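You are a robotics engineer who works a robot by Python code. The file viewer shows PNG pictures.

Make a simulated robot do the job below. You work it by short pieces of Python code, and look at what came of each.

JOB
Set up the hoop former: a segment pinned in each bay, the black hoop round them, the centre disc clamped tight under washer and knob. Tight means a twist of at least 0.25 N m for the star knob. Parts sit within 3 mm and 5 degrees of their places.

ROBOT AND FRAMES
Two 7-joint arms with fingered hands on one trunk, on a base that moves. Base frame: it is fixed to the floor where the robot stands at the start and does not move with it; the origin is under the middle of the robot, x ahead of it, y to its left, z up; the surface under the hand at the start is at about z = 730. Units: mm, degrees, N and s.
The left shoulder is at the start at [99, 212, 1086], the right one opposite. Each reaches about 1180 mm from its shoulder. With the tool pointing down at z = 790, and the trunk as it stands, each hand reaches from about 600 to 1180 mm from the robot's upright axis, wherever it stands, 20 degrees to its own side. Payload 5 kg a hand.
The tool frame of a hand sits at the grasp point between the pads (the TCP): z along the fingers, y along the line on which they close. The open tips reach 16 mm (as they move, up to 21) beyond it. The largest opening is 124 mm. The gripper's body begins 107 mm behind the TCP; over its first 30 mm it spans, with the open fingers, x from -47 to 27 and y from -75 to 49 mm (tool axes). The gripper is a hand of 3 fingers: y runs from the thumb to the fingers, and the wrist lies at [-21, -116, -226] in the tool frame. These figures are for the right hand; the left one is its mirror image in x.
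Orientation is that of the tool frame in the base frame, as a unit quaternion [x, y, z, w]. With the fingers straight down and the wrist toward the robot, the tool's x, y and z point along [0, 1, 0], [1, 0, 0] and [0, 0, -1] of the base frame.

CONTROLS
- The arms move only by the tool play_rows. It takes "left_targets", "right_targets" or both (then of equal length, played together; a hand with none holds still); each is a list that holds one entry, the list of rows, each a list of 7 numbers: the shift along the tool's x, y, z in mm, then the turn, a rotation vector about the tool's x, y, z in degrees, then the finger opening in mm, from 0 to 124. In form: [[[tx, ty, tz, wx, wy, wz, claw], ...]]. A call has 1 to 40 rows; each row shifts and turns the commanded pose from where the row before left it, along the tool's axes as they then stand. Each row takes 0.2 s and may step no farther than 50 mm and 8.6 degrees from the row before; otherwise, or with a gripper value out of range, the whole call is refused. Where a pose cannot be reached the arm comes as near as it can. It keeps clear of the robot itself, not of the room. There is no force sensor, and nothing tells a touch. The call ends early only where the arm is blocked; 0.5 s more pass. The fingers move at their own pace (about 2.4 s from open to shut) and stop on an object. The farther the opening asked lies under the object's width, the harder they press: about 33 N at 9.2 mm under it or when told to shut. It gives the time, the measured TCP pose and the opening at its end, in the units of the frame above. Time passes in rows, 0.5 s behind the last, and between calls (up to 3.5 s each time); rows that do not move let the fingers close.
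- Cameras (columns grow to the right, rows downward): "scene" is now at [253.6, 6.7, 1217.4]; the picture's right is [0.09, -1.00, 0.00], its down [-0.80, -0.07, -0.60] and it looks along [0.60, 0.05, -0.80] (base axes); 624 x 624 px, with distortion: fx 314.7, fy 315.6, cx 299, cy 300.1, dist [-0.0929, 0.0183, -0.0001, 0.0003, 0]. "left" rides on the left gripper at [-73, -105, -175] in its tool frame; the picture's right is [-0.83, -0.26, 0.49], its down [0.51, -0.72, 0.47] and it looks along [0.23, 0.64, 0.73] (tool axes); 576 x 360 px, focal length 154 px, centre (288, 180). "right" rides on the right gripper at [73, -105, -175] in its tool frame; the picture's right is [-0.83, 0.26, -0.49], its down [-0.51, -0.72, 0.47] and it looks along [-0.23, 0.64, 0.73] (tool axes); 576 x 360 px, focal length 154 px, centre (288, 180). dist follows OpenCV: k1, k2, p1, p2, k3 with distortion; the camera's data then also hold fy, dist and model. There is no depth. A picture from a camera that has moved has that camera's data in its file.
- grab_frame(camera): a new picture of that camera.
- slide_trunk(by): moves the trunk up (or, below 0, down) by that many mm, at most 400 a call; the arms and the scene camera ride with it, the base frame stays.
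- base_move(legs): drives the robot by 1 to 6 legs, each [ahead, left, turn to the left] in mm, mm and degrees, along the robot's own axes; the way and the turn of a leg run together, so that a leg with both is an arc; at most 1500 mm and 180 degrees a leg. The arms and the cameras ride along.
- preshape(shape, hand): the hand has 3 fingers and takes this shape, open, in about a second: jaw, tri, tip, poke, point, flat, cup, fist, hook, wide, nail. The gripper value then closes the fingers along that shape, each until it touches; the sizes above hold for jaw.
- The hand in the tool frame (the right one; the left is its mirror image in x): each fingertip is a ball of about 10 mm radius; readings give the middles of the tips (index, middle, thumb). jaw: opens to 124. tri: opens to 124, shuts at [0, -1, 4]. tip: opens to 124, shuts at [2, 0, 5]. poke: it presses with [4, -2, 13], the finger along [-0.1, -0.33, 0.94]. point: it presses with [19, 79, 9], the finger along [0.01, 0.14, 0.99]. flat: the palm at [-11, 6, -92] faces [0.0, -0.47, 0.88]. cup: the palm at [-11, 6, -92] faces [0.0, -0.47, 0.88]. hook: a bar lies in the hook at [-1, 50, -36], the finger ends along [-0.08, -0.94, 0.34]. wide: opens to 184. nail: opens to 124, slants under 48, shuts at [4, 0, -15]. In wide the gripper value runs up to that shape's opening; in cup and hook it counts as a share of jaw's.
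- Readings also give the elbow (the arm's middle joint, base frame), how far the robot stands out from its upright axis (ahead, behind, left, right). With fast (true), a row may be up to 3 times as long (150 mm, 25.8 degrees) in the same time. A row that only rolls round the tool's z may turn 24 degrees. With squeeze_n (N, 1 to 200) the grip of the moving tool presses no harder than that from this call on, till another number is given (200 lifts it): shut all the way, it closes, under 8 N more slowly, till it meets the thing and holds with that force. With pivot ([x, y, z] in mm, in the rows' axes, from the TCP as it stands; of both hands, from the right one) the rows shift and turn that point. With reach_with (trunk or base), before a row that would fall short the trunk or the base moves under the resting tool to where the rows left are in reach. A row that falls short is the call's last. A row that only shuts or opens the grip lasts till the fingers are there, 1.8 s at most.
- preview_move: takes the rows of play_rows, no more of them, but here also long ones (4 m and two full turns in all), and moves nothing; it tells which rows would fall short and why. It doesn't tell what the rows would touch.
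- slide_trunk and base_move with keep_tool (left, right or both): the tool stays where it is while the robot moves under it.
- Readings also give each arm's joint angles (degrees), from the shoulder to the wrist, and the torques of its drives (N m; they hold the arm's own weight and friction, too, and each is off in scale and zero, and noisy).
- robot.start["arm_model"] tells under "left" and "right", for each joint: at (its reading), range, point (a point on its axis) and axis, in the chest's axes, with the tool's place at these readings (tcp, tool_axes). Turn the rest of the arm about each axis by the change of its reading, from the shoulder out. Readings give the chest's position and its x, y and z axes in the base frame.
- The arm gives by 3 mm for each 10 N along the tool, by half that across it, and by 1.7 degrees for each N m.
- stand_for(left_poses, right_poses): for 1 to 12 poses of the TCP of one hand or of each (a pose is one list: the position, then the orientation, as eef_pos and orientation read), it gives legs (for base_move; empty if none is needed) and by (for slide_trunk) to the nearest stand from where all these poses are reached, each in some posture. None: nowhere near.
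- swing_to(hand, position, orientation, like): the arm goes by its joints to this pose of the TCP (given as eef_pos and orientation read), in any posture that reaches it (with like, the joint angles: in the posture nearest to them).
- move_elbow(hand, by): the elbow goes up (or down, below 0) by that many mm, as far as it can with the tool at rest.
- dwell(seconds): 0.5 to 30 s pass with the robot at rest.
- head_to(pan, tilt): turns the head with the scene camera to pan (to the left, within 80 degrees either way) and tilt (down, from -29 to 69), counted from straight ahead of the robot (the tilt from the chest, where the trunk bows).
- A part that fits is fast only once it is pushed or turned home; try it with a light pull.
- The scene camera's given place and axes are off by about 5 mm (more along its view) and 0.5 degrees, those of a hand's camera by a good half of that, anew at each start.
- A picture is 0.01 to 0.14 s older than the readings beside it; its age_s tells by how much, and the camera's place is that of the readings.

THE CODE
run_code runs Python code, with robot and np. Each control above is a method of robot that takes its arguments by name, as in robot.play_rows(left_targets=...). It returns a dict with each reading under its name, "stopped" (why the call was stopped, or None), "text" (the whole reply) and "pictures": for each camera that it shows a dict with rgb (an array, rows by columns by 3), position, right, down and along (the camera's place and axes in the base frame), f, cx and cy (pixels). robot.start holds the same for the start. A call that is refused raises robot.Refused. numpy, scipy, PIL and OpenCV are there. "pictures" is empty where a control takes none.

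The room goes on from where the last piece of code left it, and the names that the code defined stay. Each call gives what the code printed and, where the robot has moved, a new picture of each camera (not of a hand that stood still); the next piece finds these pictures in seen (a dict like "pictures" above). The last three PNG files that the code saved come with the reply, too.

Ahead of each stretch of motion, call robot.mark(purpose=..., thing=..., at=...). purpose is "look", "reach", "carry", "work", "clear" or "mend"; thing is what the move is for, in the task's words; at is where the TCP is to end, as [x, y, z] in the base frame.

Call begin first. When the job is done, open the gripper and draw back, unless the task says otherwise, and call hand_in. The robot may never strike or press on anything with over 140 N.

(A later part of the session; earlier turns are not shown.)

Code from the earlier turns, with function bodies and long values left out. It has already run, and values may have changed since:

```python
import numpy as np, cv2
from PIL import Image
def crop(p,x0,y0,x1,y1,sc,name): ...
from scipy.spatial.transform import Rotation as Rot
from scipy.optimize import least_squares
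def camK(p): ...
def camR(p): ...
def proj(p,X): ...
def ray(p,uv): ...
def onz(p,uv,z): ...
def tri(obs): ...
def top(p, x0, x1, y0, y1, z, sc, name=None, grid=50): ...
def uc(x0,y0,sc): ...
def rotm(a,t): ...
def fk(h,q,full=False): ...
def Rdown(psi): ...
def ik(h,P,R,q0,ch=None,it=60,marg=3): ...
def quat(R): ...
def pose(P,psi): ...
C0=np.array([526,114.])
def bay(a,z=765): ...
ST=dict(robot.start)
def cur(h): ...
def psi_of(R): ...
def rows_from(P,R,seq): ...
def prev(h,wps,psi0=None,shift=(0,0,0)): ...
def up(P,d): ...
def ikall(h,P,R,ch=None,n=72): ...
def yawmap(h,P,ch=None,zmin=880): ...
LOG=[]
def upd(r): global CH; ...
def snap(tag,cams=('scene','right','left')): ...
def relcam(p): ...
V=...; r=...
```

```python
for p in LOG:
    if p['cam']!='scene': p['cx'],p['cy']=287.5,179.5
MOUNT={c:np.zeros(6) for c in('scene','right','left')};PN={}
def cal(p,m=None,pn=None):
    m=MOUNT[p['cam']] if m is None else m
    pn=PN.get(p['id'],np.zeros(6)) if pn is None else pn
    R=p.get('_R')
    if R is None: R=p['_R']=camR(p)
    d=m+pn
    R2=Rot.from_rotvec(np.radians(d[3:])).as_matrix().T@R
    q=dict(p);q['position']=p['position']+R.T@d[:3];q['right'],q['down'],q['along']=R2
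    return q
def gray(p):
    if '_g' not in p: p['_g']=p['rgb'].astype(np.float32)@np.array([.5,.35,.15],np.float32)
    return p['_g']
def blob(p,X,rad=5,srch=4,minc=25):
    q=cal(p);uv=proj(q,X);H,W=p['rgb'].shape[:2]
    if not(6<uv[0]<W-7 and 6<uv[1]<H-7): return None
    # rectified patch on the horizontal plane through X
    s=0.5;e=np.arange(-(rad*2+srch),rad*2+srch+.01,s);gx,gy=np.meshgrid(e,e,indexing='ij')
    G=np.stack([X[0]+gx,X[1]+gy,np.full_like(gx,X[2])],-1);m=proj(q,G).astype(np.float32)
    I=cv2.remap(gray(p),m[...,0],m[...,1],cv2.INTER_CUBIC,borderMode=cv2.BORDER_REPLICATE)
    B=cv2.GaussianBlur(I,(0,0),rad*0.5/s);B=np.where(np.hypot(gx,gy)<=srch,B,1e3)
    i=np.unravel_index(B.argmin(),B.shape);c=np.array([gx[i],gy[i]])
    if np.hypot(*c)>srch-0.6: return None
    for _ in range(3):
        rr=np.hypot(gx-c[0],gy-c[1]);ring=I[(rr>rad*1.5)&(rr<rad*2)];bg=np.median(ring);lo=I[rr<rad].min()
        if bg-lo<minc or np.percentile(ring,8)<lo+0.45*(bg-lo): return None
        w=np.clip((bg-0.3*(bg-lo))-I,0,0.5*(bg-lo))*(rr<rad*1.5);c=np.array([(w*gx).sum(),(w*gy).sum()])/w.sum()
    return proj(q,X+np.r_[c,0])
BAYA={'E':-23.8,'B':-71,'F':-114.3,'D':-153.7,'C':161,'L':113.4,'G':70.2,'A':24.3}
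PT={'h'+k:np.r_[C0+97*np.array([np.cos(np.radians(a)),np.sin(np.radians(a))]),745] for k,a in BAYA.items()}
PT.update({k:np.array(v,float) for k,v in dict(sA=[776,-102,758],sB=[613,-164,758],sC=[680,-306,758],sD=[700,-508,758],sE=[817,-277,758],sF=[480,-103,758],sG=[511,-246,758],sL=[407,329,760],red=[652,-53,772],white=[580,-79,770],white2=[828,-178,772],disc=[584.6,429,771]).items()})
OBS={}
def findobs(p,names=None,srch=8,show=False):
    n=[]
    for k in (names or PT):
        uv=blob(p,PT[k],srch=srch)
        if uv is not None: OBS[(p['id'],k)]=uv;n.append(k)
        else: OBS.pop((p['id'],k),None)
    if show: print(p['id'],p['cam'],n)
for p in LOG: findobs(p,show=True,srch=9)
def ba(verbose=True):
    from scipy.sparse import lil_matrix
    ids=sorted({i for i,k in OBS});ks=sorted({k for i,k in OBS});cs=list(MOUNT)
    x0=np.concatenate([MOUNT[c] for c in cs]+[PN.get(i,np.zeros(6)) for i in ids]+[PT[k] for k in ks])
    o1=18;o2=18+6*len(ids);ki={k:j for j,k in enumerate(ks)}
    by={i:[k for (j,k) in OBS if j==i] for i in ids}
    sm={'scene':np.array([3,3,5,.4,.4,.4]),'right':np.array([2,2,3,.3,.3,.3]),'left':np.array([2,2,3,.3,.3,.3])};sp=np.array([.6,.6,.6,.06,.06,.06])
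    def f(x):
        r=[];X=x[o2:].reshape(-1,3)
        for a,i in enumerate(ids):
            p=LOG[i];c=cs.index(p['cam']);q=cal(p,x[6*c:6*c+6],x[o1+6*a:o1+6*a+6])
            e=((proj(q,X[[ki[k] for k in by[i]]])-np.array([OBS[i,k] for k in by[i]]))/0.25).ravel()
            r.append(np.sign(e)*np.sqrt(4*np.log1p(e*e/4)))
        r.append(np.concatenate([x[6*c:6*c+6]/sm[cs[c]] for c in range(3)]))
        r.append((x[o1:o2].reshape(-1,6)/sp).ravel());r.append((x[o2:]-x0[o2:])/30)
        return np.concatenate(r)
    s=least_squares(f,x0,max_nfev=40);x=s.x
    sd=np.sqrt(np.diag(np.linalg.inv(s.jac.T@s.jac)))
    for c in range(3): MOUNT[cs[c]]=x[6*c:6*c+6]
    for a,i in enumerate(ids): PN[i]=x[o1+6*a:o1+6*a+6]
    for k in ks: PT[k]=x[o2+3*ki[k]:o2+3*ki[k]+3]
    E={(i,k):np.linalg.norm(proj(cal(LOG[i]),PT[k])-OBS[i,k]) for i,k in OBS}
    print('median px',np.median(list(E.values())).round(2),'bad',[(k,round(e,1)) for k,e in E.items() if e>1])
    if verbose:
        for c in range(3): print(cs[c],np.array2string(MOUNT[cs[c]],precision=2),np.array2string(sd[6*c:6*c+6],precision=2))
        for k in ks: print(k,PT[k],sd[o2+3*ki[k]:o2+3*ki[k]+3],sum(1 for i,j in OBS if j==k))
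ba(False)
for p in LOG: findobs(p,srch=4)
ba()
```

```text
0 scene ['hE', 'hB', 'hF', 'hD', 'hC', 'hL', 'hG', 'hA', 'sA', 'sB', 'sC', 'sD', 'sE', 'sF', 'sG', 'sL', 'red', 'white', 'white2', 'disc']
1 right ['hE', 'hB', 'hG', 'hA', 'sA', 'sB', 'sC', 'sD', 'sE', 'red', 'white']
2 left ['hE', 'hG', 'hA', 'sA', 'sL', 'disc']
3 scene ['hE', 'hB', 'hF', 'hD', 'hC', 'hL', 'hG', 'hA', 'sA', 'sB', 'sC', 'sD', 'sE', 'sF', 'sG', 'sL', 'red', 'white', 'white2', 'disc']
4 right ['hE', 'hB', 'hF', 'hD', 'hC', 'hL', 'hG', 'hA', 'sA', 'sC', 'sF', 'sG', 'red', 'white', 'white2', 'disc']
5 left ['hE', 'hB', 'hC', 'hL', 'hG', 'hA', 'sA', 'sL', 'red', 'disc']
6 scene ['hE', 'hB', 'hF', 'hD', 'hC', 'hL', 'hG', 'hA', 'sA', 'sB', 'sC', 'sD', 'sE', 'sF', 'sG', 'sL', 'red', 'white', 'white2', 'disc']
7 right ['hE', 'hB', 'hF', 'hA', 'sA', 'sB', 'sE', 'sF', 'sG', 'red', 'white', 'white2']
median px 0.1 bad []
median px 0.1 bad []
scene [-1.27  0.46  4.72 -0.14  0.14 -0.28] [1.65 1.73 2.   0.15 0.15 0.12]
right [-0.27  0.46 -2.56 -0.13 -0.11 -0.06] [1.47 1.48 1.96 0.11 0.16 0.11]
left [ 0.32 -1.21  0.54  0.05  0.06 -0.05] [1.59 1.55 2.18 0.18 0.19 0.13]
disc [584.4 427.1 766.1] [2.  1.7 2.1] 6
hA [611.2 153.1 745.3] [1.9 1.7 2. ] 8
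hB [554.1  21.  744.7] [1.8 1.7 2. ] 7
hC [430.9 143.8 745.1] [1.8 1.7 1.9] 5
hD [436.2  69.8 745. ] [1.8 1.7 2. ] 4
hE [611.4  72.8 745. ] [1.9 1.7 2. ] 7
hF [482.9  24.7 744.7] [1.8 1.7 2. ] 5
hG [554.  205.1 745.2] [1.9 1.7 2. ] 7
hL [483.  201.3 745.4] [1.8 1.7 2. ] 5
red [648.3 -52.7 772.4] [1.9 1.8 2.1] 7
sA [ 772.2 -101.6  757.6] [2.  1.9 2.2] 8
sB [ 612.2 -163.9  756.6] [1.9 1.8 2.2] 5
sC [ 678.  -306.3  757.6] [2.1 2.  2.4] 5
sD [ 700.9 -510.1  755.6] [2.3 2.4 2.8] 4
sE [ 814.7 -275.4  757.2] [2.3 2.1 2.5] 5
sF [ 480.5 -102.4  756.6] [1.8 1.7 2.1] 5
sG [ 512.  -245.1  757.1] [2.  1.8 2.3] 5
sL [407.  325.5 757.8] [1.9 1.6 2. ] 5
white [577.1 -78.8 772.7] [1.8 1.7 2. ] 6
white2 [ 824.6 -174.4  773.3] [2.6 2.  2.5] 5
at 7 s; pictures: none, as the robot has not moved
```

```python
def lab(p):
    if '_lab' not in p:
        l=cv2.cvtColor(p['rgb'].astype(np.float32)/255,cv2.COLOR_RGB2LAB);l[...,1:]*=1.5
        p['_lab']=cv2.GaussianBlur(l,(0,0),0.5)
    return p['_lab']
def samp(I,uv):
    sh=uv.shape[:-1];m=uv.reshape(sh[0],-1,2).astype(np.float32)
    return cv2.remap(I,m[...,0],m[...,1],cv2.INTER_CUBIC,borderMode=cv2.BORDER_REPLICATE).reshape(sh+I.shape[2:])
def hand_caps(st,h):
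    P=np.array(st[h+'_eef_pos']);R=Rot.from_quat(st[h+'_orientation']).as_matrix();s=1 if h=='right' else -1
    f=np.array(st[h+'_fingertips']);w=lambda v:P+R@np.array(v,float);m=np.array([s,1,1.])
    caps=[]
    for t in f[:2]:
        k=np.array([t[0],45+0.35*t[1],-45]);caps+=[(w(t),w(k),13),(w(k),w([t[0],25,-105]),17)]
    t=f[2];k=np.array([-4*s,-22+0.45*t[1],-55]);caps+=[(w(t),w(k),15),(w(k),w(m*[-5,-45,-115]),21)]
    caps+=[(w(m*[-8,20,-115]),w(m*[-21,-116,-226]),42),(w(m*[-21,-116,-226]),np.array(st[h+'_elbow']),60)]
    return caps
def occl(p,X,extra=()):
    c=p['position'];o=np.zeros(len(X),bool);caps=list(extra)
    for h in('right','left'):
        cp=hand_caps(p['st'],h)
        if p['cam']=='scene' or p['cam']!=h:
            P=np.array(p['st'][h+'_eef_pos']);R=Rot.from_quat(p['st'][h+'_orientation']).as_matrix();s=1 if h=='right' else -1
            cp.append((P+R@[73*s,-105,-175],P+R@[0,-110,-210],24))
        else: cp=cp[:-1]
        caps+=cp
    D=X-c;Ln=np.linalg.norm(D,axis=1);D=D/Ln[:,None]
    for a,b,r in caps:
        for t in np.linspace(0,1,int(np.linalg.norm(b-a)/r*2)+2):
            v=a+(b-a)*t-c;al=D@v;o|=(al>0)&(al<Ln+2)&(v@v-al*al<r*r)
    return o
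def edgeobs(p,X,T,rng=2.5,thr=2.5,ridge=False):
    q=cal(p);uv=proj(q,X);t=proj(q,X+T*0.5)-uv;t/=np.linalg.norm(t,axis=1,keepdims=True)+1e-9;n=np.c_[t[:,1],-t[:,0]]
    s=np.arange(-rng-.75,rng+.76,.25);I=lab(p)
    A=sum(samp(I,uv[:,None]+s[None,:,None]*n[:,None]+k*t[:,None]) for k in(-.8,0,.8))/3
    g=np.linalg.norm(A[:,4:]-A[:,:-4],axis=2);s=s[2:-2]
    pk=(g[:,1:-1]>=g[:,2:])&(g[:,1:-1]>=g[:,:-2])
    sc=np.where(pk,g[:,1:-1]*np.exp(-0.5*(s[1:-1]/rng)**2*2),0);i=sc.argmax(1)+1;a=np.arange(len(X))
    g0,g1,g2=g[a,i-1],g[a,i],g[a,i+1];d=s[i]+0.25*0.5*(g0-g2)/np.minimum(g0-2*g1+g2,-1e-6)
    H,W=I.shape[:2];ok=(sc.max(1)>0)&(g1>thr)&(uv[:,0]>3)&(uv[:,0]<W-4)&(uv[:,1]>3)&(uv[:,1]<H-4)
    return uv+d[:,None]*n,n,ok,g1
def fit(model,x0,pics,rngs=(3,2,1.2),prior=None,vis=None,show=None,sig=0.3,extra=(),ret=False):
    # model(x,campos)-> X,T,visible
    x=np.array(x0,float);x0=x.copy();qs=[cal(p) for p in pics];pr=np.array(prior if prior is not None else np.full(len(x),10.))
    for rg in rngs:
        O=[]
        for p,q in zip(pics,qs):
            X,T,v=model(x,q['position']);o,n,ok,g=edgeobs(p,X,T,rg);ok&=v&~occl(p,X,extra)
            O.append((o,n,ok))
        def f(x):
            r=[]
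            for q,(o,n,ok) in zip(qs,O):
                X=model(x,q['position'])[0];e=((proj(q,X[ok])-o[ok])*n[ok]).sum(1)/(sig*max(1,rg/1.5));r.append(np.sign(e)*np.sqrt(2*np.log1p(e*e/2)))
            return np.concatenate(r+[(x-x0)/pr])
        s=least_squares(f,x,max_nfev=25);x=s.x
    sd=np.sqrt(np.diag(np.linalg.inv(s.jac.T@s.jac)));e=s.fun[:-len(x)]
    if show:
        tiles=[]
        for p,q,(o,n,ok) in zip(pics,qs,O):
            if ok.sum()<3: continue
            X,T,v=model(x,q['position']);uv=proj(q,X);tiles.append(tile(p,uv[v],uv[ok],size=show if isinstance(show,int) else 420))
        fit.tiles=tiles
    return x,sd,(len(e),round(float(np.mean(abs(e)<1.3)),2))
def tile(p,uv,uv2=None,size=420,pad=6):
    H,W=p['rgb'].shape[:2];u=uv[(uv[:,0]>0)&(uv[:,0]<W)&(uv[:,1]>0)&(uv[:,1]<H)]
    c=(u.min(0)+u.max(0))/2;w=(u.max(0)-u.min(0)).max()+2*pad;sc=size/w
    M=np.array([[sc,0,size/2-c[0]*sc],[0,sc,size/2-c[1]*sc]]);im=cv2.warpAffine(p['rgb'],M,(size,size),flags=cv2.INTER_CUBIC)
    for U,col in((uv,(0,80,255)),(uv2,(0,255,0))):
        if U is not None:
            for a in U: cv2.circle(im,tuple(int(v) for v in np.round((M@np.r_[a,1])*4)),5,col,-1,cv2.LINE_AA,2)
    cv2.putText(im,'%s %d'%(p['cam'],p['id']),(3,14),0,.5,(255,255,0),1);return im
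def sheet(tiles,name,nc=3):
    s=tiles[0].shape;nc=min(nc,len(tiles));t=list(tiles)+[np.zeros(s,np.uint8)]*(-len(tiles)%nc)
    Image.fromarray(np.vstack([np.hstack(t[i:i+nc]) for i in range(0,len(t),nc)])).save(name)
def u2(a): a=np.radians(a);return np.stack([np.cos(a),np.sin(a)],-1)
RH=96.5
def seg_outline(al,Ro,df,gap,rh=None):
    # frame: u outward, origin at the hole
    rh=rh or RH;h=np.radians(al/2);ao=h-np.arcsin(gap/Ro);wi=df*np.tan(h)-gap/np.cos(h)
    P=[];T=[];N=[]
    for a in np.linspace(-ao,ao,18)[1:-1]: P.append([Ro*np.cos(a),Ro*np.sin(a)]);N.append([np.cos(a),np.sin(a)])
    C=np.array([[Ro*np.cos(ao),Ro*np.sin(ao)],[df,wi],[df,-wi],[Ro*np.cos(ao),-Ro*np.sin(ao)]])
    for i in range(3):
        d=C[i+1]-C[i];d/=np.linalg.norm(d)
        for t in np.linspace(.1,.9,11): P.append(C[i]+(C[i+1]-C[i])*t);N.append([d[1],-d[0]])
    return np.array(P)-[rh,0],np.array(N),C-[rh,0]
def seg_pts(hx,hy,zt,th,al,Ro,df,gap,H,cam,Rt=np.eye(3),bottom=True):
    P,N,C=seg_outline(al,Ro,df,gap);R=Rt@rotm([0,0,1],np.radians(th));o=np.array([hx,hy,zt])
    z=np.zeros((len(P),1));Xt=np.c_[P,z]@R.T+o;Nn=np.c_[N,z]@R.T;T=np.cross(R[:,2],Nn);Xb=Xt-R[:,2]*H
    d=cam-Xb;fc=(d*Nn).sum(1)/np.linalg.norm(d,axis=1)
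    return np.vstack([Xt,Xb]),np.vstack([T,T]),np.r_[(fc<-0.0)|(fc>0.2),(fc>0.2)&bottom]
SEG={'A':[115,59],'B':[117.6,55],'C':[-13.3,43],'D':[17,47],'E':[-127,39],'F':[100.5,31],'G':[1,35],'L':[-165.6,51]}
TL=[];SF={}
for k,(th,al) in SEG.items():
    x0=list(PT['s'+k])+[th,al,121,72,1.5,28]
    pics=[p for p in LOG if (p['id'],'s'+k) in OBS]
    x,sd,q=fit(lambda x,c:seg_pts(*x,c),x0,pics,prior=[.3,.3,2,5,5,5,5,.01,5],show=300,rngs=(3,2,1.5,1.2));SF[k]=x
    print(k,x,sd,q);TL+=[fit.tiles[0],fit.tiles[-1]]
sheet(TL,'a.png',4)
```

```text
A [ 772.7 -101.5  756.9  115.4   59.4  119.9   67.6    1.5   27.4] [0.2 0.3 0.1 0.2 0.2 0.3 0.3 0.  0.2] (487, 0.9)
B [ 611.7 -164.1  756.5  118.9   55.4  120.7   68.4    1.5   26.5] [0.2 0.3 0.2 0.1 0.2 0.3 0.3 0.  0.2] (261, 0.96)
C [ 677.9 -306.9  757.   -13.2   41.7  123.1   70.9    1.5   28. ] [0.3 0.2 0.2 0.3 0.2 0.4 0.4 0.  0.2] (219, 0.89)
D [ 700.9 -509.9  756.3   14.7   46.8  121.4   69.2    1.5   27.7] [0.3 0.2 0.1 0.2 0.2 0.3 0.3 0.  0.2] (263, 0.93)
E [ 815.  -275.7  757.8 -130.9   38.2  122.5   70.6    1.5   26.8] [0.3 0.3 0.2 0.3 0.2 0.3 0.4 0.  0.2] (228, 0.98)
F [ 480.5 -102.4  757.4  101.6   30.8  120.4   68.2    1.5   27.4] [0.1 0.3 0.2 0.2 0.1 0.3 0.3 0.  0.3] (280, 0.93)
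G [ 512.  -245.2  756.7    2.5   34.   122.    69.8    1.5   26.8] [0.3 0.1 0.2 0.2 0.1 0.3 0.3 0.  0.2] (335, 0.94)
L [ 407.   325.2  758.5 -165.8   49.8  121.6   69.7    1.5   26.9] [0.3 0.1 0.1 0.1 0.2 0.3 0.3 0.  0.2] (243, 0.92)
at 7 s; pictures: a.png
```

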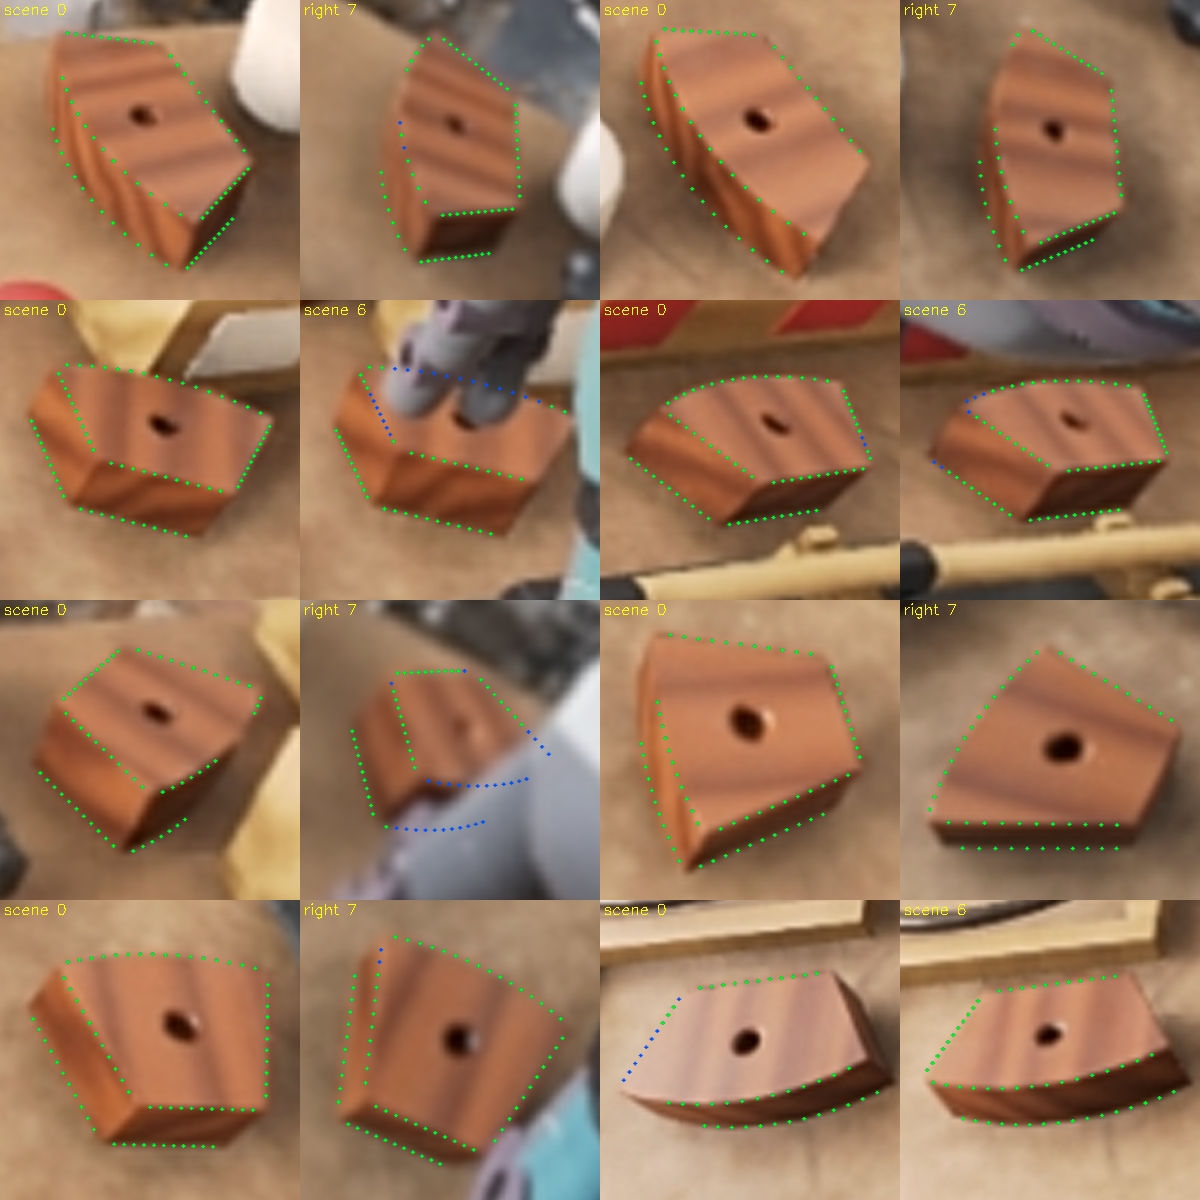

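```python
def circ(cx,cy,z,r,n=72):
    a=np.arange(n)*360/n;U=np.c_[u2(a),np.zeros(n)];return np.array([cx,cy,z])+r*U,np.cross([0,0,1.],U),U
def cyl_pts(cx,cy,zt,r,zb,cam,n=72,f0=0.12):
    X,T,U=circ(cx,cy,zt,r,n);Xb=X.copy();Xb[:,2]=zb;d=cam-Xb;fc=(d*U).sum(1)/np.linalg.norm(d,axis=1)
    return np.vstack([X,Xb]),np.vstack([T,T]),np.r_[(fc<0)|(fc>f0),fc>f0]
x,sd,q=fit(lambda x,c:cyl_pts(*x,c,f0=0.3),[522,113,745,145,730],LOG,show=400);print('plate',x,sd,q);PL=x;TL=[fit.tiles[0],fit.tiles[4],fit.tiles[-1]]
def boss(x,c):
    X,T,v=cyl_pts(*x,c,f0=.5);v[:72]&=~v[72:];v[72:]=False;return X,T,v
x,sd,q=fit(boss,[522,113,748,70,745],LOG,show=400,rngs=(2,1.5,1));print('boss',x,sd,q);TL+=[fit.tiles[0],fit.tiles[4],fit.tiles[-1]]
sheet(TL,'a.png')
H=np.array([PT['h'+k][:2] for k in BAYA])
s=least_squares(lambda x:np.linalg.norm(H-x[:2],axis=1)-x[2],[522,113,97]);print(s.x,s.fun)
an=np.degrees(np.arctan2(*(H-s.x[:2]).T[::-1]));print(dict(zip(BAYA,an.round(2))),(-np.diff(np.r_[an,an[0]]))%360)
def multi_top(pics,x0,x1,y0,y1,z,sc):
    return [top(cal(p),x0,x1,y0,y1,z,sc,grid=0) for p in pics]
ims=multi_top([LOG[0],LOG[7]],372,672,-37,263,746,2.4)
for im in ims:
    for k in BAYA:
        c=PT['h'+k];cv2.drawMarker(im,(int(round((263-c[1])*2.4)),int(round((672-c[0])*2.4))),(0,255,0),0,5,1)
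    cv2.drawMarker(im,(int(round((263-PL[1])*2.4)),int(round((672-PL[0])*2.4))),(255,0,0),0,9,1)
sheet(ims,'b.png')
```

```text
plate [523.2 111.9 745.8 143.  732.7] [0.1 0.  0.1 0.  0.2] (441, 0.98)
boss [523.3 112.6 749.8  69.1 745. ] [ 0.1  0.1  0.2  0.1 10. ] (197, 0.89)
[523.  113.   97.1] [ 0.1  0.1 -0.  -0.1  0.1 -0.1  0.1 -0.2]
{'E': np.float64(-24.42), 'B': np.float64(-71.32), 'F': np.float64(-114.42), 'D': np.float64(-153.54), 'C': np.float64(161.5), 'L': np.float64(114.38), 'G': np.float64(71.41), 'A': np.float64(24.46)} [46.9 43.1 39.1 45.  47.1 43.  46.9 48.9]
at 7 s; pictures: a.png, b.png
```

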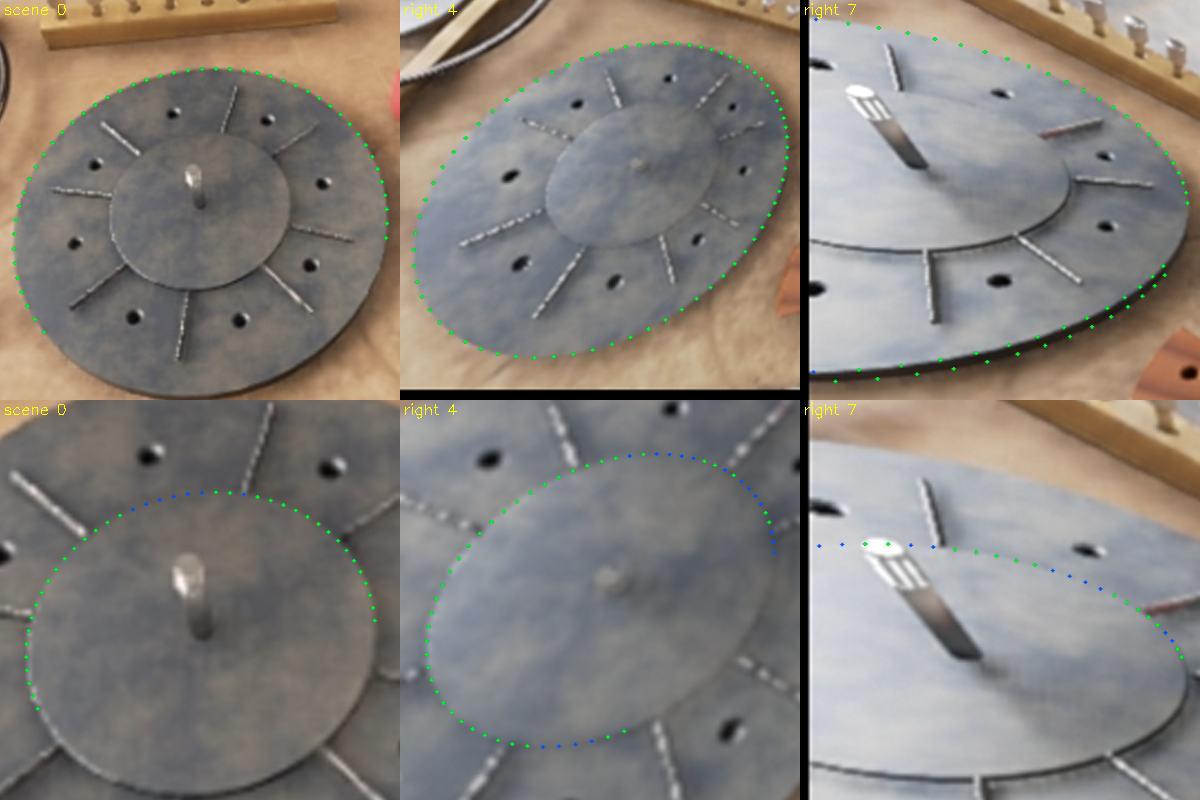

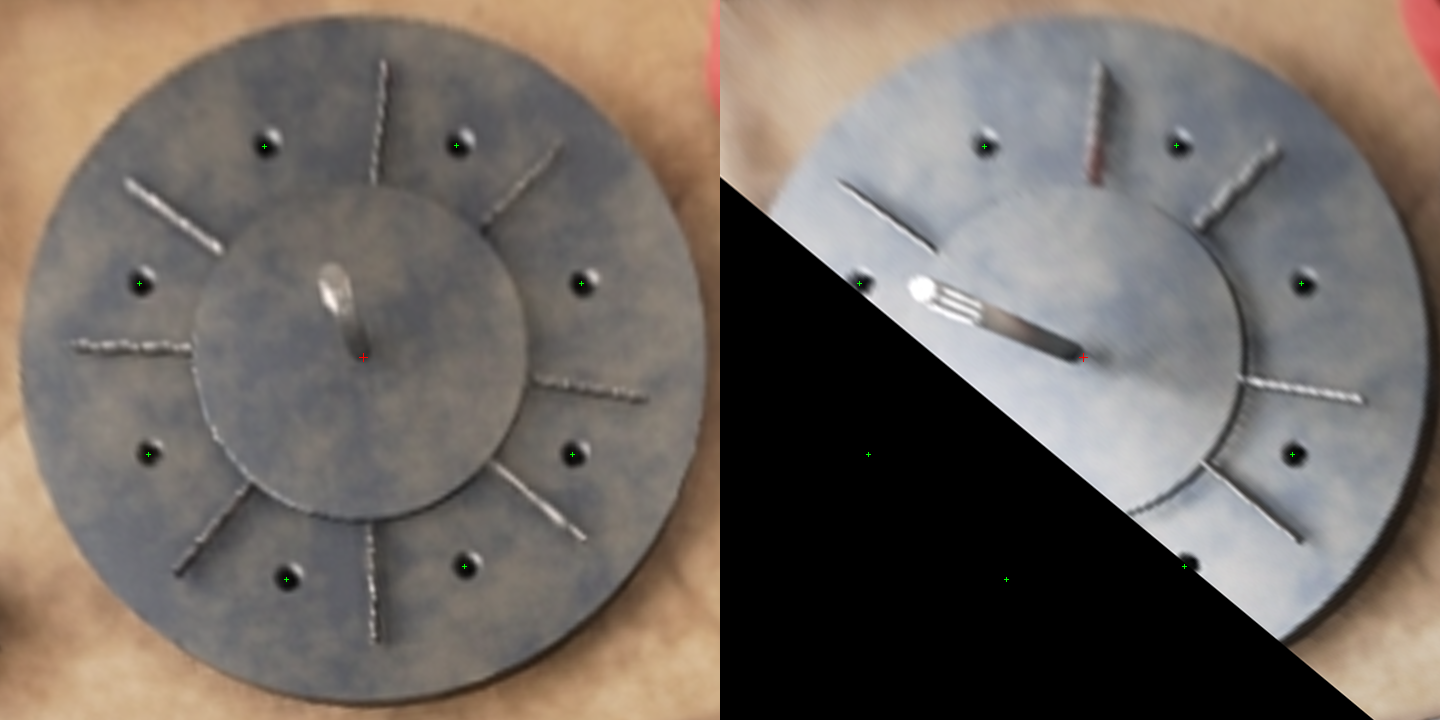

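```python
BAYA={'E':-24.5,'B':-71.5,'F':-114.5,'D':-153.5,'C':161.5,'L':114.5,'G':71.5,'A':24.5}
ALP={'E':39,'B':55,'F':31,'D':47,'C':43,'L':51,'G':35,'A':59};RH=97.
PSI={'right':1.,'left':0.};GR={'right':124.,'left':124.}
def Rof(ps,a=0,b=0): return Rdown(ps)@rotm([1,0,0],np.radians(a))@rotm([0,1,0],np.radians(b))
def state(h):
    P,R=cur(h);e=Rot.from_matrix(Rdown(0).T@R).as_euler('ZXY',degrees=True);ps=-e[0];ps+=360*np.round((PSI[h]-ps)/360)
    return np.r_[P,ps,e[1],e[2],GR[h]]
def W(P,psi=None,g=None,a=0,b=0,v=40,r=25,w=8.3): return dict(P=np.array(P,float),psi=psi,g=g,a=a,b=b,v=v,r=r,w=w)
def plan(h,wps,s0=None,acc=14):
    s0=state(h) if s0 is None else s0;K=[s0]
    for w in wps: K.append(np.r_[w['P'],K[-1][3] if w['psi'] is None else w['psi'],w['a'],w['b'],K[-1][6] if w['g'] is None else w['g']])
    K=np.array(K);n=len(wps);Ls=[max(np.linalg.norm(K[i+1,:3]-K[i,:3]),2*np.linalg.norm(K[i+1,3:6]-K[i,3:6]),1e-3) for i in range(n)]
    D=[];Vv=[];Ww=[]
    f=[0]+[min(wps[i]['r'],0.48*Ls[i],0.48*Ls[i+1]) for i in range(n-1)]+[0]
    for i in range(n):
        a=K[i]+(K[i+1]-K[i])*f[i]/Ls[i];b=K[i+1]-(K[i+1]-K[i])*f[i+1]/Ls[i]
        for t in np.linspace(0,1,60,endpoint=False): D.append(a+(b-a)*t);Vv.append(wps[i]['v']);Ww.append(wps[i]['w'])
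        if i<n-1 and f[i+1]>0:
            c=K[i+1]+(K[i+2]-K[i+1])*f[i+1]/Ls[i+1]
            for t in np.linspace(0,1,20,endpoint=False): D.append((1-t)**2*b+2*t*(1-t)*K[i+1]+t*t*c);Vv.append(wps[i]['v']*(1-t)+wps[i+1]['v']*t);Ww.append(wps[i]['w'])
    D.append(K[-1]);D=np.array(D);d=np.diff(D,axis=0);dl=np.linalg.norm(d[:,:3],axis=1);da=np.linalg.norm(d[:,3:6],axis=1)
    ds=np.maximum(np.maximum(dl,da*4),np.maximum(abs(d[:,6])*0.3,1e-6));dt=np.maximum.reduce([dl/Vv,da/Ww,abs(d[:,6])/12,np.full(len(dl),1e-7)]);v=ds/dt
    vp=acc*0.3
    for i in range(len(v)): v[i]=vp=min(v[i],np.sqrt(vp**2+2*acc*ds[i]))
    vp=acc*0.2
    for i in range(len(v))[::-1]: v[i]=vp=min(v[i],np.sqrt(vp**2+2*acc*ds[i]))
    t=np.r_[0,np.cumsum(ds/v)];N=max(1,int(np.ceil(t[-1])));ts=np.linspace(0,t[-1],N+1)[1:]
    return np.array([np.interp(ts,t,D[:,j]) for j in range(7)]).T
def torows(h,Sq,P=None,R=None):
    if P is None: P,R=cur(h)
    return rows_from(P,R,[(s[:3],Rof(*s[3:6]),float(s[6])) for s in Sq])
def brief(h):
    print(h,'t',ST['t'],'state',state(h)[:6],'w',ST[h+'_width'],'tips',ST[h+'_fingertips'],'q',ST[h+'_joint angles'],'tq',ST[h+'_joint torques'],'elb',ST[h+'_elbow'])
def check(h,wps,s0=None):
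    rows=torows(h,plan(h,wps))
    if len(rows)>40:
        Sq=plan(h,wps);k=int(np.ceil(len(Sq)/39));Sq=np.vstack([Sq[k-1::k],Sq[-1:]]);rows=torows(h,Sq)
    r=robot.preview_move(**{h+'_targets':[rows]});return r['text'].split('\n')[0]
def go(h,wps,pv=True,tail=0,quiet=False,**kw):
    Sq=plan(h,wps);rows=torows(h,Sq);rows+=[[0]*6+[rows[-1][6]]]*tail
    if pv:
        t=check(h,wps)
        if 'every row' not in t: raise RuntimeError(t)
    for i in range(0,len(rows),40):
        r=upd(robot.play_rows(**{h+'_targets':[rows[i:i+40]]},**kw))
        if r.get('stopped'): break
    PSI[h]=Sq[-1,3];GR[h]=Sq[-1,6]
    if not quiet: brief(h)
    if r.get('stopped'): raise RuntimeError(r['stopped'])
    return r
def grip(h,g,n=None,tail=0):
    kw={} if n is None else {'squeeze_n':n}
    r=upd(robot.play_rows(**{h+'_targets':[[[0,0,0,0,0,0,g]]*(1+tail)]},**kw));GR[h]=g;brief(h);return r
def segfit(k,x0,pics,prior=(3,3,1.5,4),show=300,rngs=(3,2,1.2)):
    return fit(lambda x,c:seg_pts(*x,ALP[k],122,70,2,27.6,c),x0,pics,prior=prior,show=show,rngs=rngs)
SP={}
for k in SEG:
    x,sd,q=segfit(k,SF[k][:4],[p for p in LOG if (p['id'],'s'+k) in OBS],rngs=(2,1.2));SP[k]=x;print(k,x,q,PT['s'+k]-x[:3])
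def grasp_xy(x,psi,h='right',lat=0):
    s=1 if h=='right' else -1
    return x[:2]-1.0*u2(x[3])+Rdown(psi)[:2,0]*(3*s+lat)
g=grasp_xy(SP['G'],2.5)
robot.mark(purpose='reach',thing='segment',at=[*g,760])
go('right',[W([*g,785],2.5,76,v=25),W([*g,761],v=12)])
V=snap('atG',('scene','right'))
```

```text
A [ 773.6 -102.9  756.9  115.5] (477, 0.89) [-1.3  1.3  0.8]
B [ 611.9 -165.   757.   119. ] (261, 0.95) [ 0.3  1.1 -0.4]
C [ 679.7 -307.7  756.4  -13.2] (217, 0.89) [-1.7  1.4  1.2]
D [ 700.5 -509.8  756.3   14.6] (263, 0.92) [ 0.4 -0.3 -0.7]
E [ 817.9 -278.1  755.5 -131. ] (228, 0.98) [-3.2  2.7  1.6]
F [ 480.8 -103.4  757.4  101.6] (280, 0.94) [-0.2  1.  -0.8]
G [ 512.6 -245.4  756.8    2.5] (334, 0.88) [-0.6  0.3  0.3]
L [ 407.   324.4  758.7 -165.4] (249, 0.87) [-0.1  1.  -0.9]
right t 9.3 state [ 511.2 -241.6  761.     2.3    0.     0. ] w 75.3 tips [[8.1, 48.6, 5.5], [-15.1, 47.1, 4.9], [-0.2, -47.8, 3.5]] q [101.0, 66.6, -75.7, 128.9, 43.9, -71.1, 64.6] tq [29.63, 10.53, 16.22, 4.07, -1.13, 0.36, 0.41] elb [151.7, -635.2, 1001.9]
at 9 s; pictures: scene, right
```

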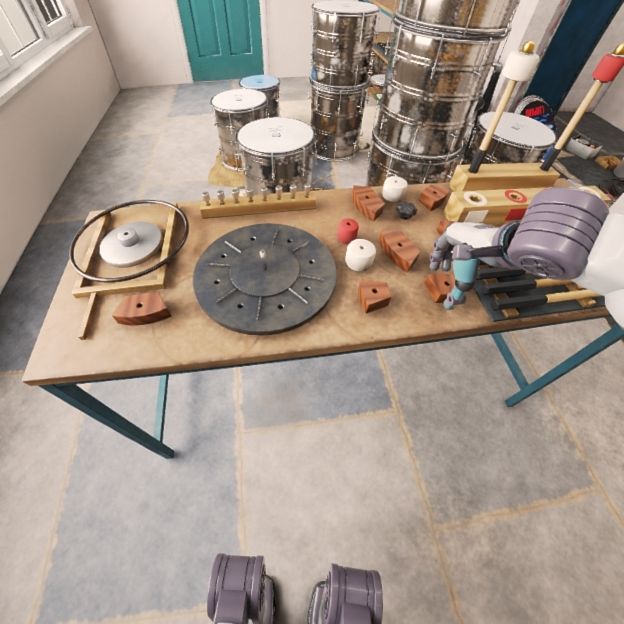

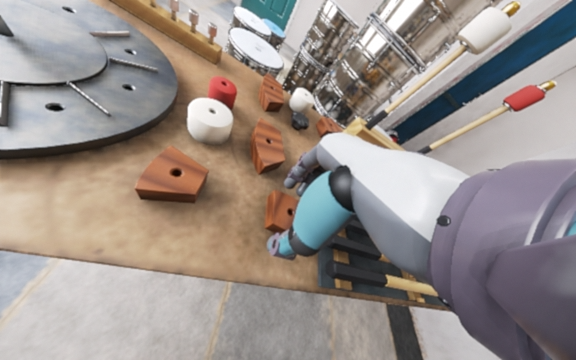

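```python
def tipsw(st,h):
    P=np.array(st[h+'_eef_pos']);R=Rot.from_quat(st[h+'_orientation']).as_matrix();return np.array(st[h+'_fingertips'])@R.T+P
def view(p,X,half=50,size=600,pts=None,balls=None,upright=True):
    # virtual pinhole looking at X, half-width in mm
    q=cal(p);X=np.array(X,float);d=X-q['position'];D=np.linalg.norm(d);d/=D;r=np.cross(d,[0,0,1.]);r/=np.linalg.norm(r);dn=np.cross(d,r)
    e=(np.arange(size)-size/2)*2*half/size;G=X+e[None,:,None]*r+e[:,None,None]*dn;m=proj(q,G).astype(np.float32)
    im=cv2.remap(p['rgb'],m[...,0],m[...,1],cv2.INTER_CUBIC)
    def pp(Y): v=np.array(Y,float)-q['position'];z=v@d;return (np.array([v@r,v@dn])*D/z)*size/2/half+size/2,D/z*size/2/half
    for Y in (pts if pts is not None else []): cv2.circle(im,tuple(int(v) for v in np.round(pp(Y)[0]*4)),5,(0,255,0),-1,cv2.LINE_AA,2)
    for Y in (balls if balls is not None else []): c,s=pp(Y);cv2.circle(im,tuple(int(v) for v in np.round(c*4)),int(40*s),(255,255,0),1,cv2.LINE_AA,2)
    cv2.putText(im,'%s %d'%(p['cam'],p['id']),(3,14),0,.5,(255,255,0),1);return im
for p in V.values(): findobs(p,[k for k in PT if k!='sG'],srch=4)
ba(False);print(MOUNT)
sheet([view(p,[511,-243,780],85,650,balls=tipsw(ST,'right')) for p in V.values()],'a.png')
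```

```text
median px 0.1 bad []
{'scene': array([-1.2,  0.5,  5. , -0.1,  0.1, -0.3]), 'right': array([-0.6,  0.6, -2.7, -0.1, -0.1, -0. ]), 'left': array([ 0.3, -1.5,  0.4,  0.1,  0.1, -0. ])}
at 9 s; pictures: a.png
```

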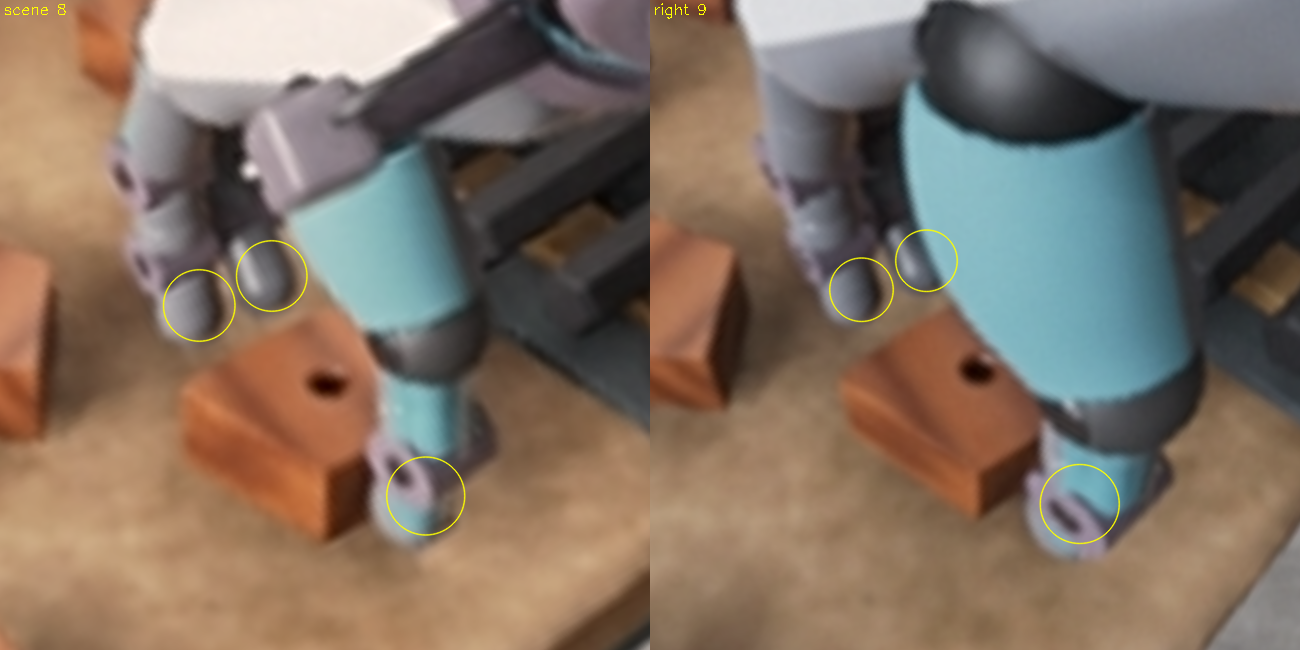

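```python
go('right',[W([*g,754],2.5,70,v=8)],quiet=True)
grip('right',30,22,tail=1)
V=snap('gripG',('scene','right'))
CP=np.array([523.3,112.2]);ZP=746.
def hole(k): return CP+RH*u2(BAYA[k])
t=grasp_xy(np.r_[hole('G'),0,BAYA['G']],71.5)
print(check('right',[W([*g,850],2.5,v=30,r=50),W([*t,850],71.5,r=40),W([*t,795],v=20)]))
```

```text
right t 11.6 state [ 510.9 -243.7  754.4    2.8    0.2   -0.5] w 45.2 tips [[7.6, 30.8, 5.3], [-16.1, 32.1, 4.7], [0.9, -34.2, 3.2]] q [100.5, 66.5, -76.0, 128.6, 43.2, -70.8, 64.1] tq [29.43, 10.6, 16.22, 5.95, -0.66, 0.32, 0.24] elb [151.8, -634.0, 999.0]
every row is in reach
at 12 s; pictures: scene, right
```

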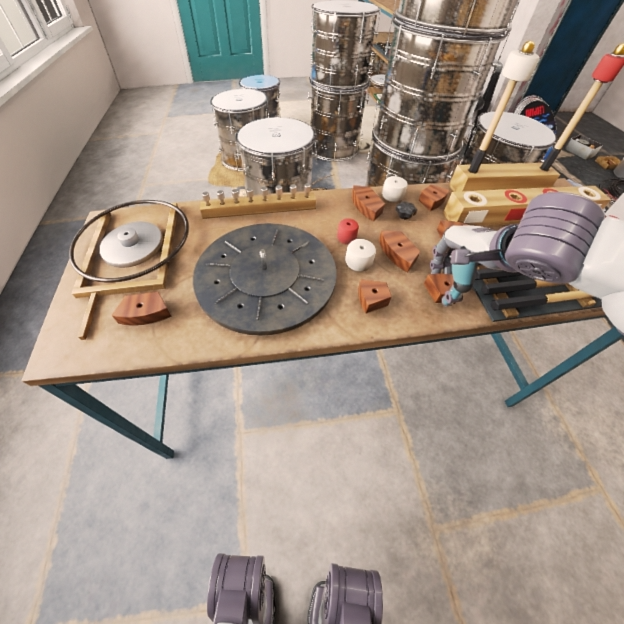

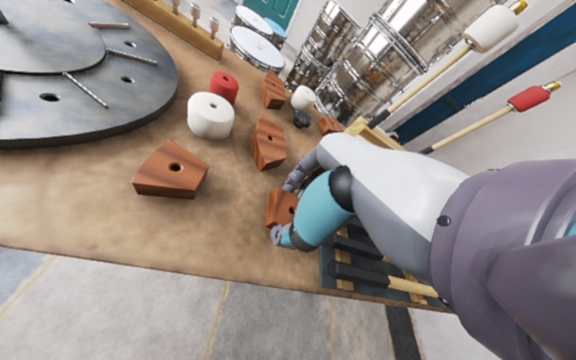

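```python
x,sd,q=segfit('G',SP['G'],list(V.values()),show=450);print(x,sd,q,SP['G'])
sheet([view(p,[511,-243,760],60,450,balls=tipsw(ST,'right')) for p in V.values()]+fit.tiles,'a.png',2);print(tipsw(ST,'right'))
```

```text
[ 511.4 -245.4  757.9   -0.5] [0.4 0.2 0.5 0.5] (71, 0.7) [ 512.6 -245.4  756.8    2.5]
[[ 541.3 -234.7  748.9]
 [ 543.7 -258.3  749.7]
 [ 476.7 -244.5  751.3]]
at 12 s; pictures: a.png
```

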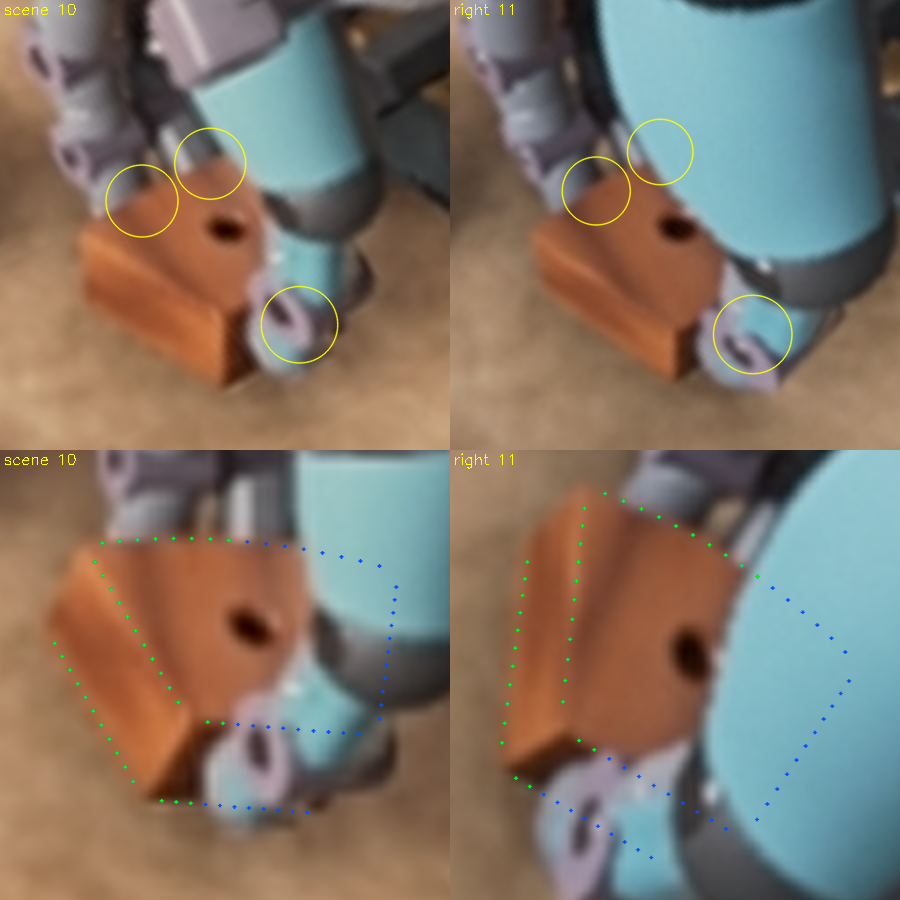

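```python
def carry_target(h,xs,k,dz):
    # xs: segment pose now (hx,hy,zt,th); gives TCP position and yaw that put it over bay k, dz above the plate
    s=state(h);dth=BAYA[k]-xs[3];return s,dth
def place_pose(h,xs,k,dz,turn=None):
    s=state(h);d=(BAYA[k]-xs[3]+180)%360-180
    if turn is not None: d+=360*np.round((turn-d)/360)
    off=rotm([0,0,1],np.radians(d))[:2,:2]@(s[:2]-xs[:2])
    return np.r_[hole(k)+off,s[2]+(ZP+27.6+dz-xs[2])],s[3]+d
xs=np.array([511.4,-245.4,757.6,-0.5])
t,ps=place_pose('right',xs,'G',14);print(t,ps)
robot.mark(purpose='carry',thing='segment',at=[*t[:2],t[2]-14])
s=state('right')
go('right',[W([*s[:2],855],v=30,r=50),W([*t[:2],855],ps,r=40),W(t,v=20)])
V=snap('overG',('scene','right'))
```

```text
[552.3 204.2 784.4] 74.75412257242554
right t 15.9 state [552.6 204.3 786.7  74.8  -0.2   0. ] w 44.5 tips [[9.6, 31.2, 5.8], [-15.3, 31.7, 5.5], [0.2, -33.9, 3.4]] q [110.0, 18.3, -78.9, 96.0, 75.1, -60.1, 0.5] tq [46.71, 1.01, 18.2, 6.68, 0.24, 1.0, 0.28] elb [396.7, -331.1, 963.9]
at 16 s; pictures: scene, right
```

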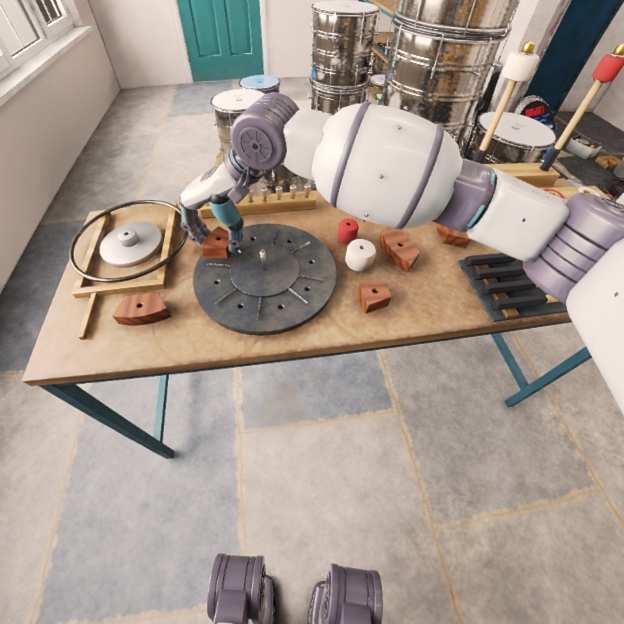

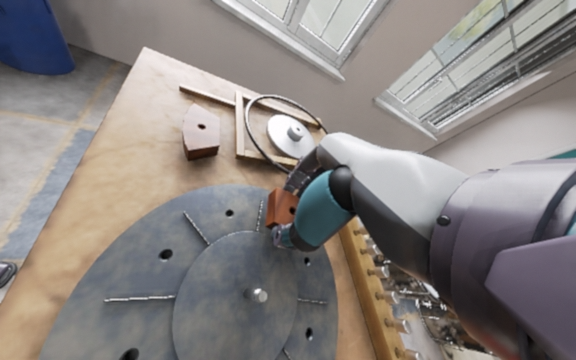

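```python
GONE={'sG'};COVER=set()
def addobs(V,srch=4.5):
    for p in V.values():
        ks=[k for k in PT if k not in GONE and k not in COVER];o=occl(p,np.array([PT[k] for k in ks]))
        findobs(p,[k for k,b in zip(ks,o) if not b],srch=srch)
def platepose():
    global CP,ZP,DA
    H=np.array([PT['h'+k] for k in BAYA]);M=np.array([RH*u2(a) for a in BAYA.values()])
    c=(H[:,:2]-M).mean(0);DA=np.degrees(np.mean(np.cross(M,H[:,:2]-c))/RH**2)
    CP=c+[0.4,-0.8];ZP=H[:,2].mean()+0.8
    print('plate',CP,round(ZP,1),'dang',round(DA,2))
addobs(V,6);COVER.add('hG');OBS.pop((V['scene']['id'],'hG'),None);OBS.pop((V['right']['id'],'hG'),None)
ba();platepose()
def heldfit(k,x0,pics,show=450,prior=(4,4,3,4,3,3),rngs=(3,2,1.2,1)):
    def m(x,c): return seg_pts(*x[:4],ALP[k],122,70,2,27.6,c,Rt=Rot.from_rotvec([x[4],x[5],0],degrees=True).as_matrix())
    x,sd,q=fit(m,np.r_[x0,0,0][:6],pics,prior=prior,show=show,rngs=rngs)
    R=Rot.from_rotvec([x[4],x[5],0],degrees=True).as_matrix();b=x[:3]-27.6*R[:,2]
    e=b[:2]-hole(k);U=u2(BAYA[k])
    print('fit',x,sd,q,'| bottom off xy',e,'rad,tan',round(e@U,1),round(float(np.cross(U,e)),1),'height',round(b[2]-ZP,1),'dth',round((x[3]-BAYA[k]-DA+180)%360-180,1))
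    return x
x=heldfit('G',[*hole('G'),ZP+27.6+16,71.5],list(V.values()));sheet(fit.tiles,'a.png')
```

```text
median px 0.1 bad []
scene [ 1.19  0.73  4.73 -0.1   0.14 -0.32] [1.11 1.43 1.46 0.11 0.12 0.1 ]
right [ 1.58  1.82 -2.25 -0.11 -0.05 -0.05] [1.   1.   1.45 0.08 0.12 0.09]
left [ 1.86 -2.27  0.11  0.07  0.12 -0.09] [1.38 1.32 1.87 0.15 0.17 0.11]
disc [584.4 424.6 766.4] [1.1 1.1 1.9] 8
hA [611.2 150.7 745.8] [0.8 0.9 1.8] 12
hB [554.   18.7 745.3] [0.7 0.8 1.8] 10
hC [431.  141.2 745.4] [0.7 0.7 1.8] 8
hD [436.3  67.3 745.6] [0.7 0.7 1.9] 6
hE [611.4  70.3 745.8] [0.8 0.9 1.8] 11
hF [482.9  22.2 745.3] [0.7 0.8 1.8] 8
hG [554.  202.6 745.5] [0.8 0.9 1.8] 8
hL [482.9 198.8 745.7] [0.8 0.8 1.8] 8
red [648.2 -55.  773.2] [0.9 0.9 1.9] 9
sA [ 771.9 -103.7  758.6] [1.1 1.1 2. ] 10
sB [ 612.  -166.   757.4] [1.  0.9 1.9] 8
sC [ 677.8 -308.1  758.7] [1.2 1.2 2.2] 5
sD [ 700.5 -511.4  757. ] [1.6 1.6 2.4] 4
sE [ 814.2 -277.2  758.3] [1.5 1.3 2.2] 7
sF [ 480.7 -104.7  757.1] [0.8 0.7 1.9] 8
sG [ 512.  -247.2  757.9] [1.  0.9 2.1] 5
sL [406.9 322.9 757.9] [0.9 0.8 1.8] 8
white [577.1 -81.1 773.4] [0.8 0.8 1.9] 9
white2 [ 825.  -176.6  773.9] [1.7 1.2 2.2] 7
plate [523.5 109.7] 746.4 dang 0.01
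fit [558.1 204.9 791.   73.6  -0.5   0.7] [0.2 0.3 0.4 0.5 0.9 0.4] (72, 0.89) | bottom off xy [3.5 2.9] rad,tan 3.9 -2.4 height 17.1 dth 2.0
at 16 s; pictures: a.png
```

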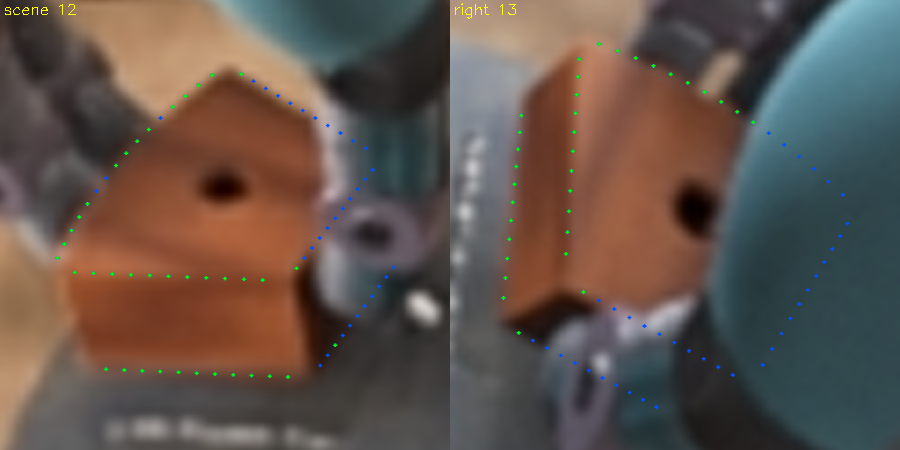

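```python
def nudge(h,d,dpsi=0,piv=None,v=8,g=None,then=None,**kw):
    s=state(h);P=s[:3].copy()
    if piv is not None: P[:2]=piv[:2]+rotm([0,0,1],np.radians(dpsi))[:2,:2]@(P[:2]-piv[:2])
    w=[W(P+d,s[3]+dpsi,g,s[4],s[5],v=v,r=2)]
    if then is not None: w.append(W(P+d+then,s[3]+dpsi,g,s[4],s[5],v=min(v,4)))
    return go(h,w,**kw)
def segcorr(k,x):
    R=Rot.from_rotvec([x[4],x[5],0],degrees=True).as_matrix();b=x[:3]-27.6*R[:,2]
    return hole(k)-b[:2],b[2]-ZP,-((x[3]-BAYA[k]-DA+180)%360-180)
e,hh,dth=segcorr('G',x)
nudge('right',np.r_[e,6-hh],dth,piv=x)
V=snap('lowG',('scene','right'));addobs(V);ba(False);platepose()
x=heldfit('G',[*hole('G'),ZP+27.6+6,71.5],list(V.values()));sheet(fit.tiles,'a.png')
```

```text
right t 16.6 state [549.9 202.6 774.6  73.   -0.2   0. ] w 44.5 tips [[9.6, 31.2, 5.8], [-15.3, 31.7, 5.5], [-0.1, -34.0, 4.2]] q [110.0, 18.9, -80.2, 97.2, 73.3, -58.9, 3.6] tq [46.85, 1.0, 20.11, 6.55, 0.28, 0.98, 0.38] elb [394.7, -334.2, 961.8]
median px 0.1 bad []
plate [523.4 109.3] 746.5 dang 0.0
fit [554.1 201.  779.4  71.9   0.9   1.3] [0.3 0.3 0.5 0.5 0.7 0.4] (74, 0.88) | bottom off xy [-0.7  0.2] rad,tan -0.0 0.8 height 5.3 dth 0.4
at 17 s; pictures: scene, right, a.png
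```

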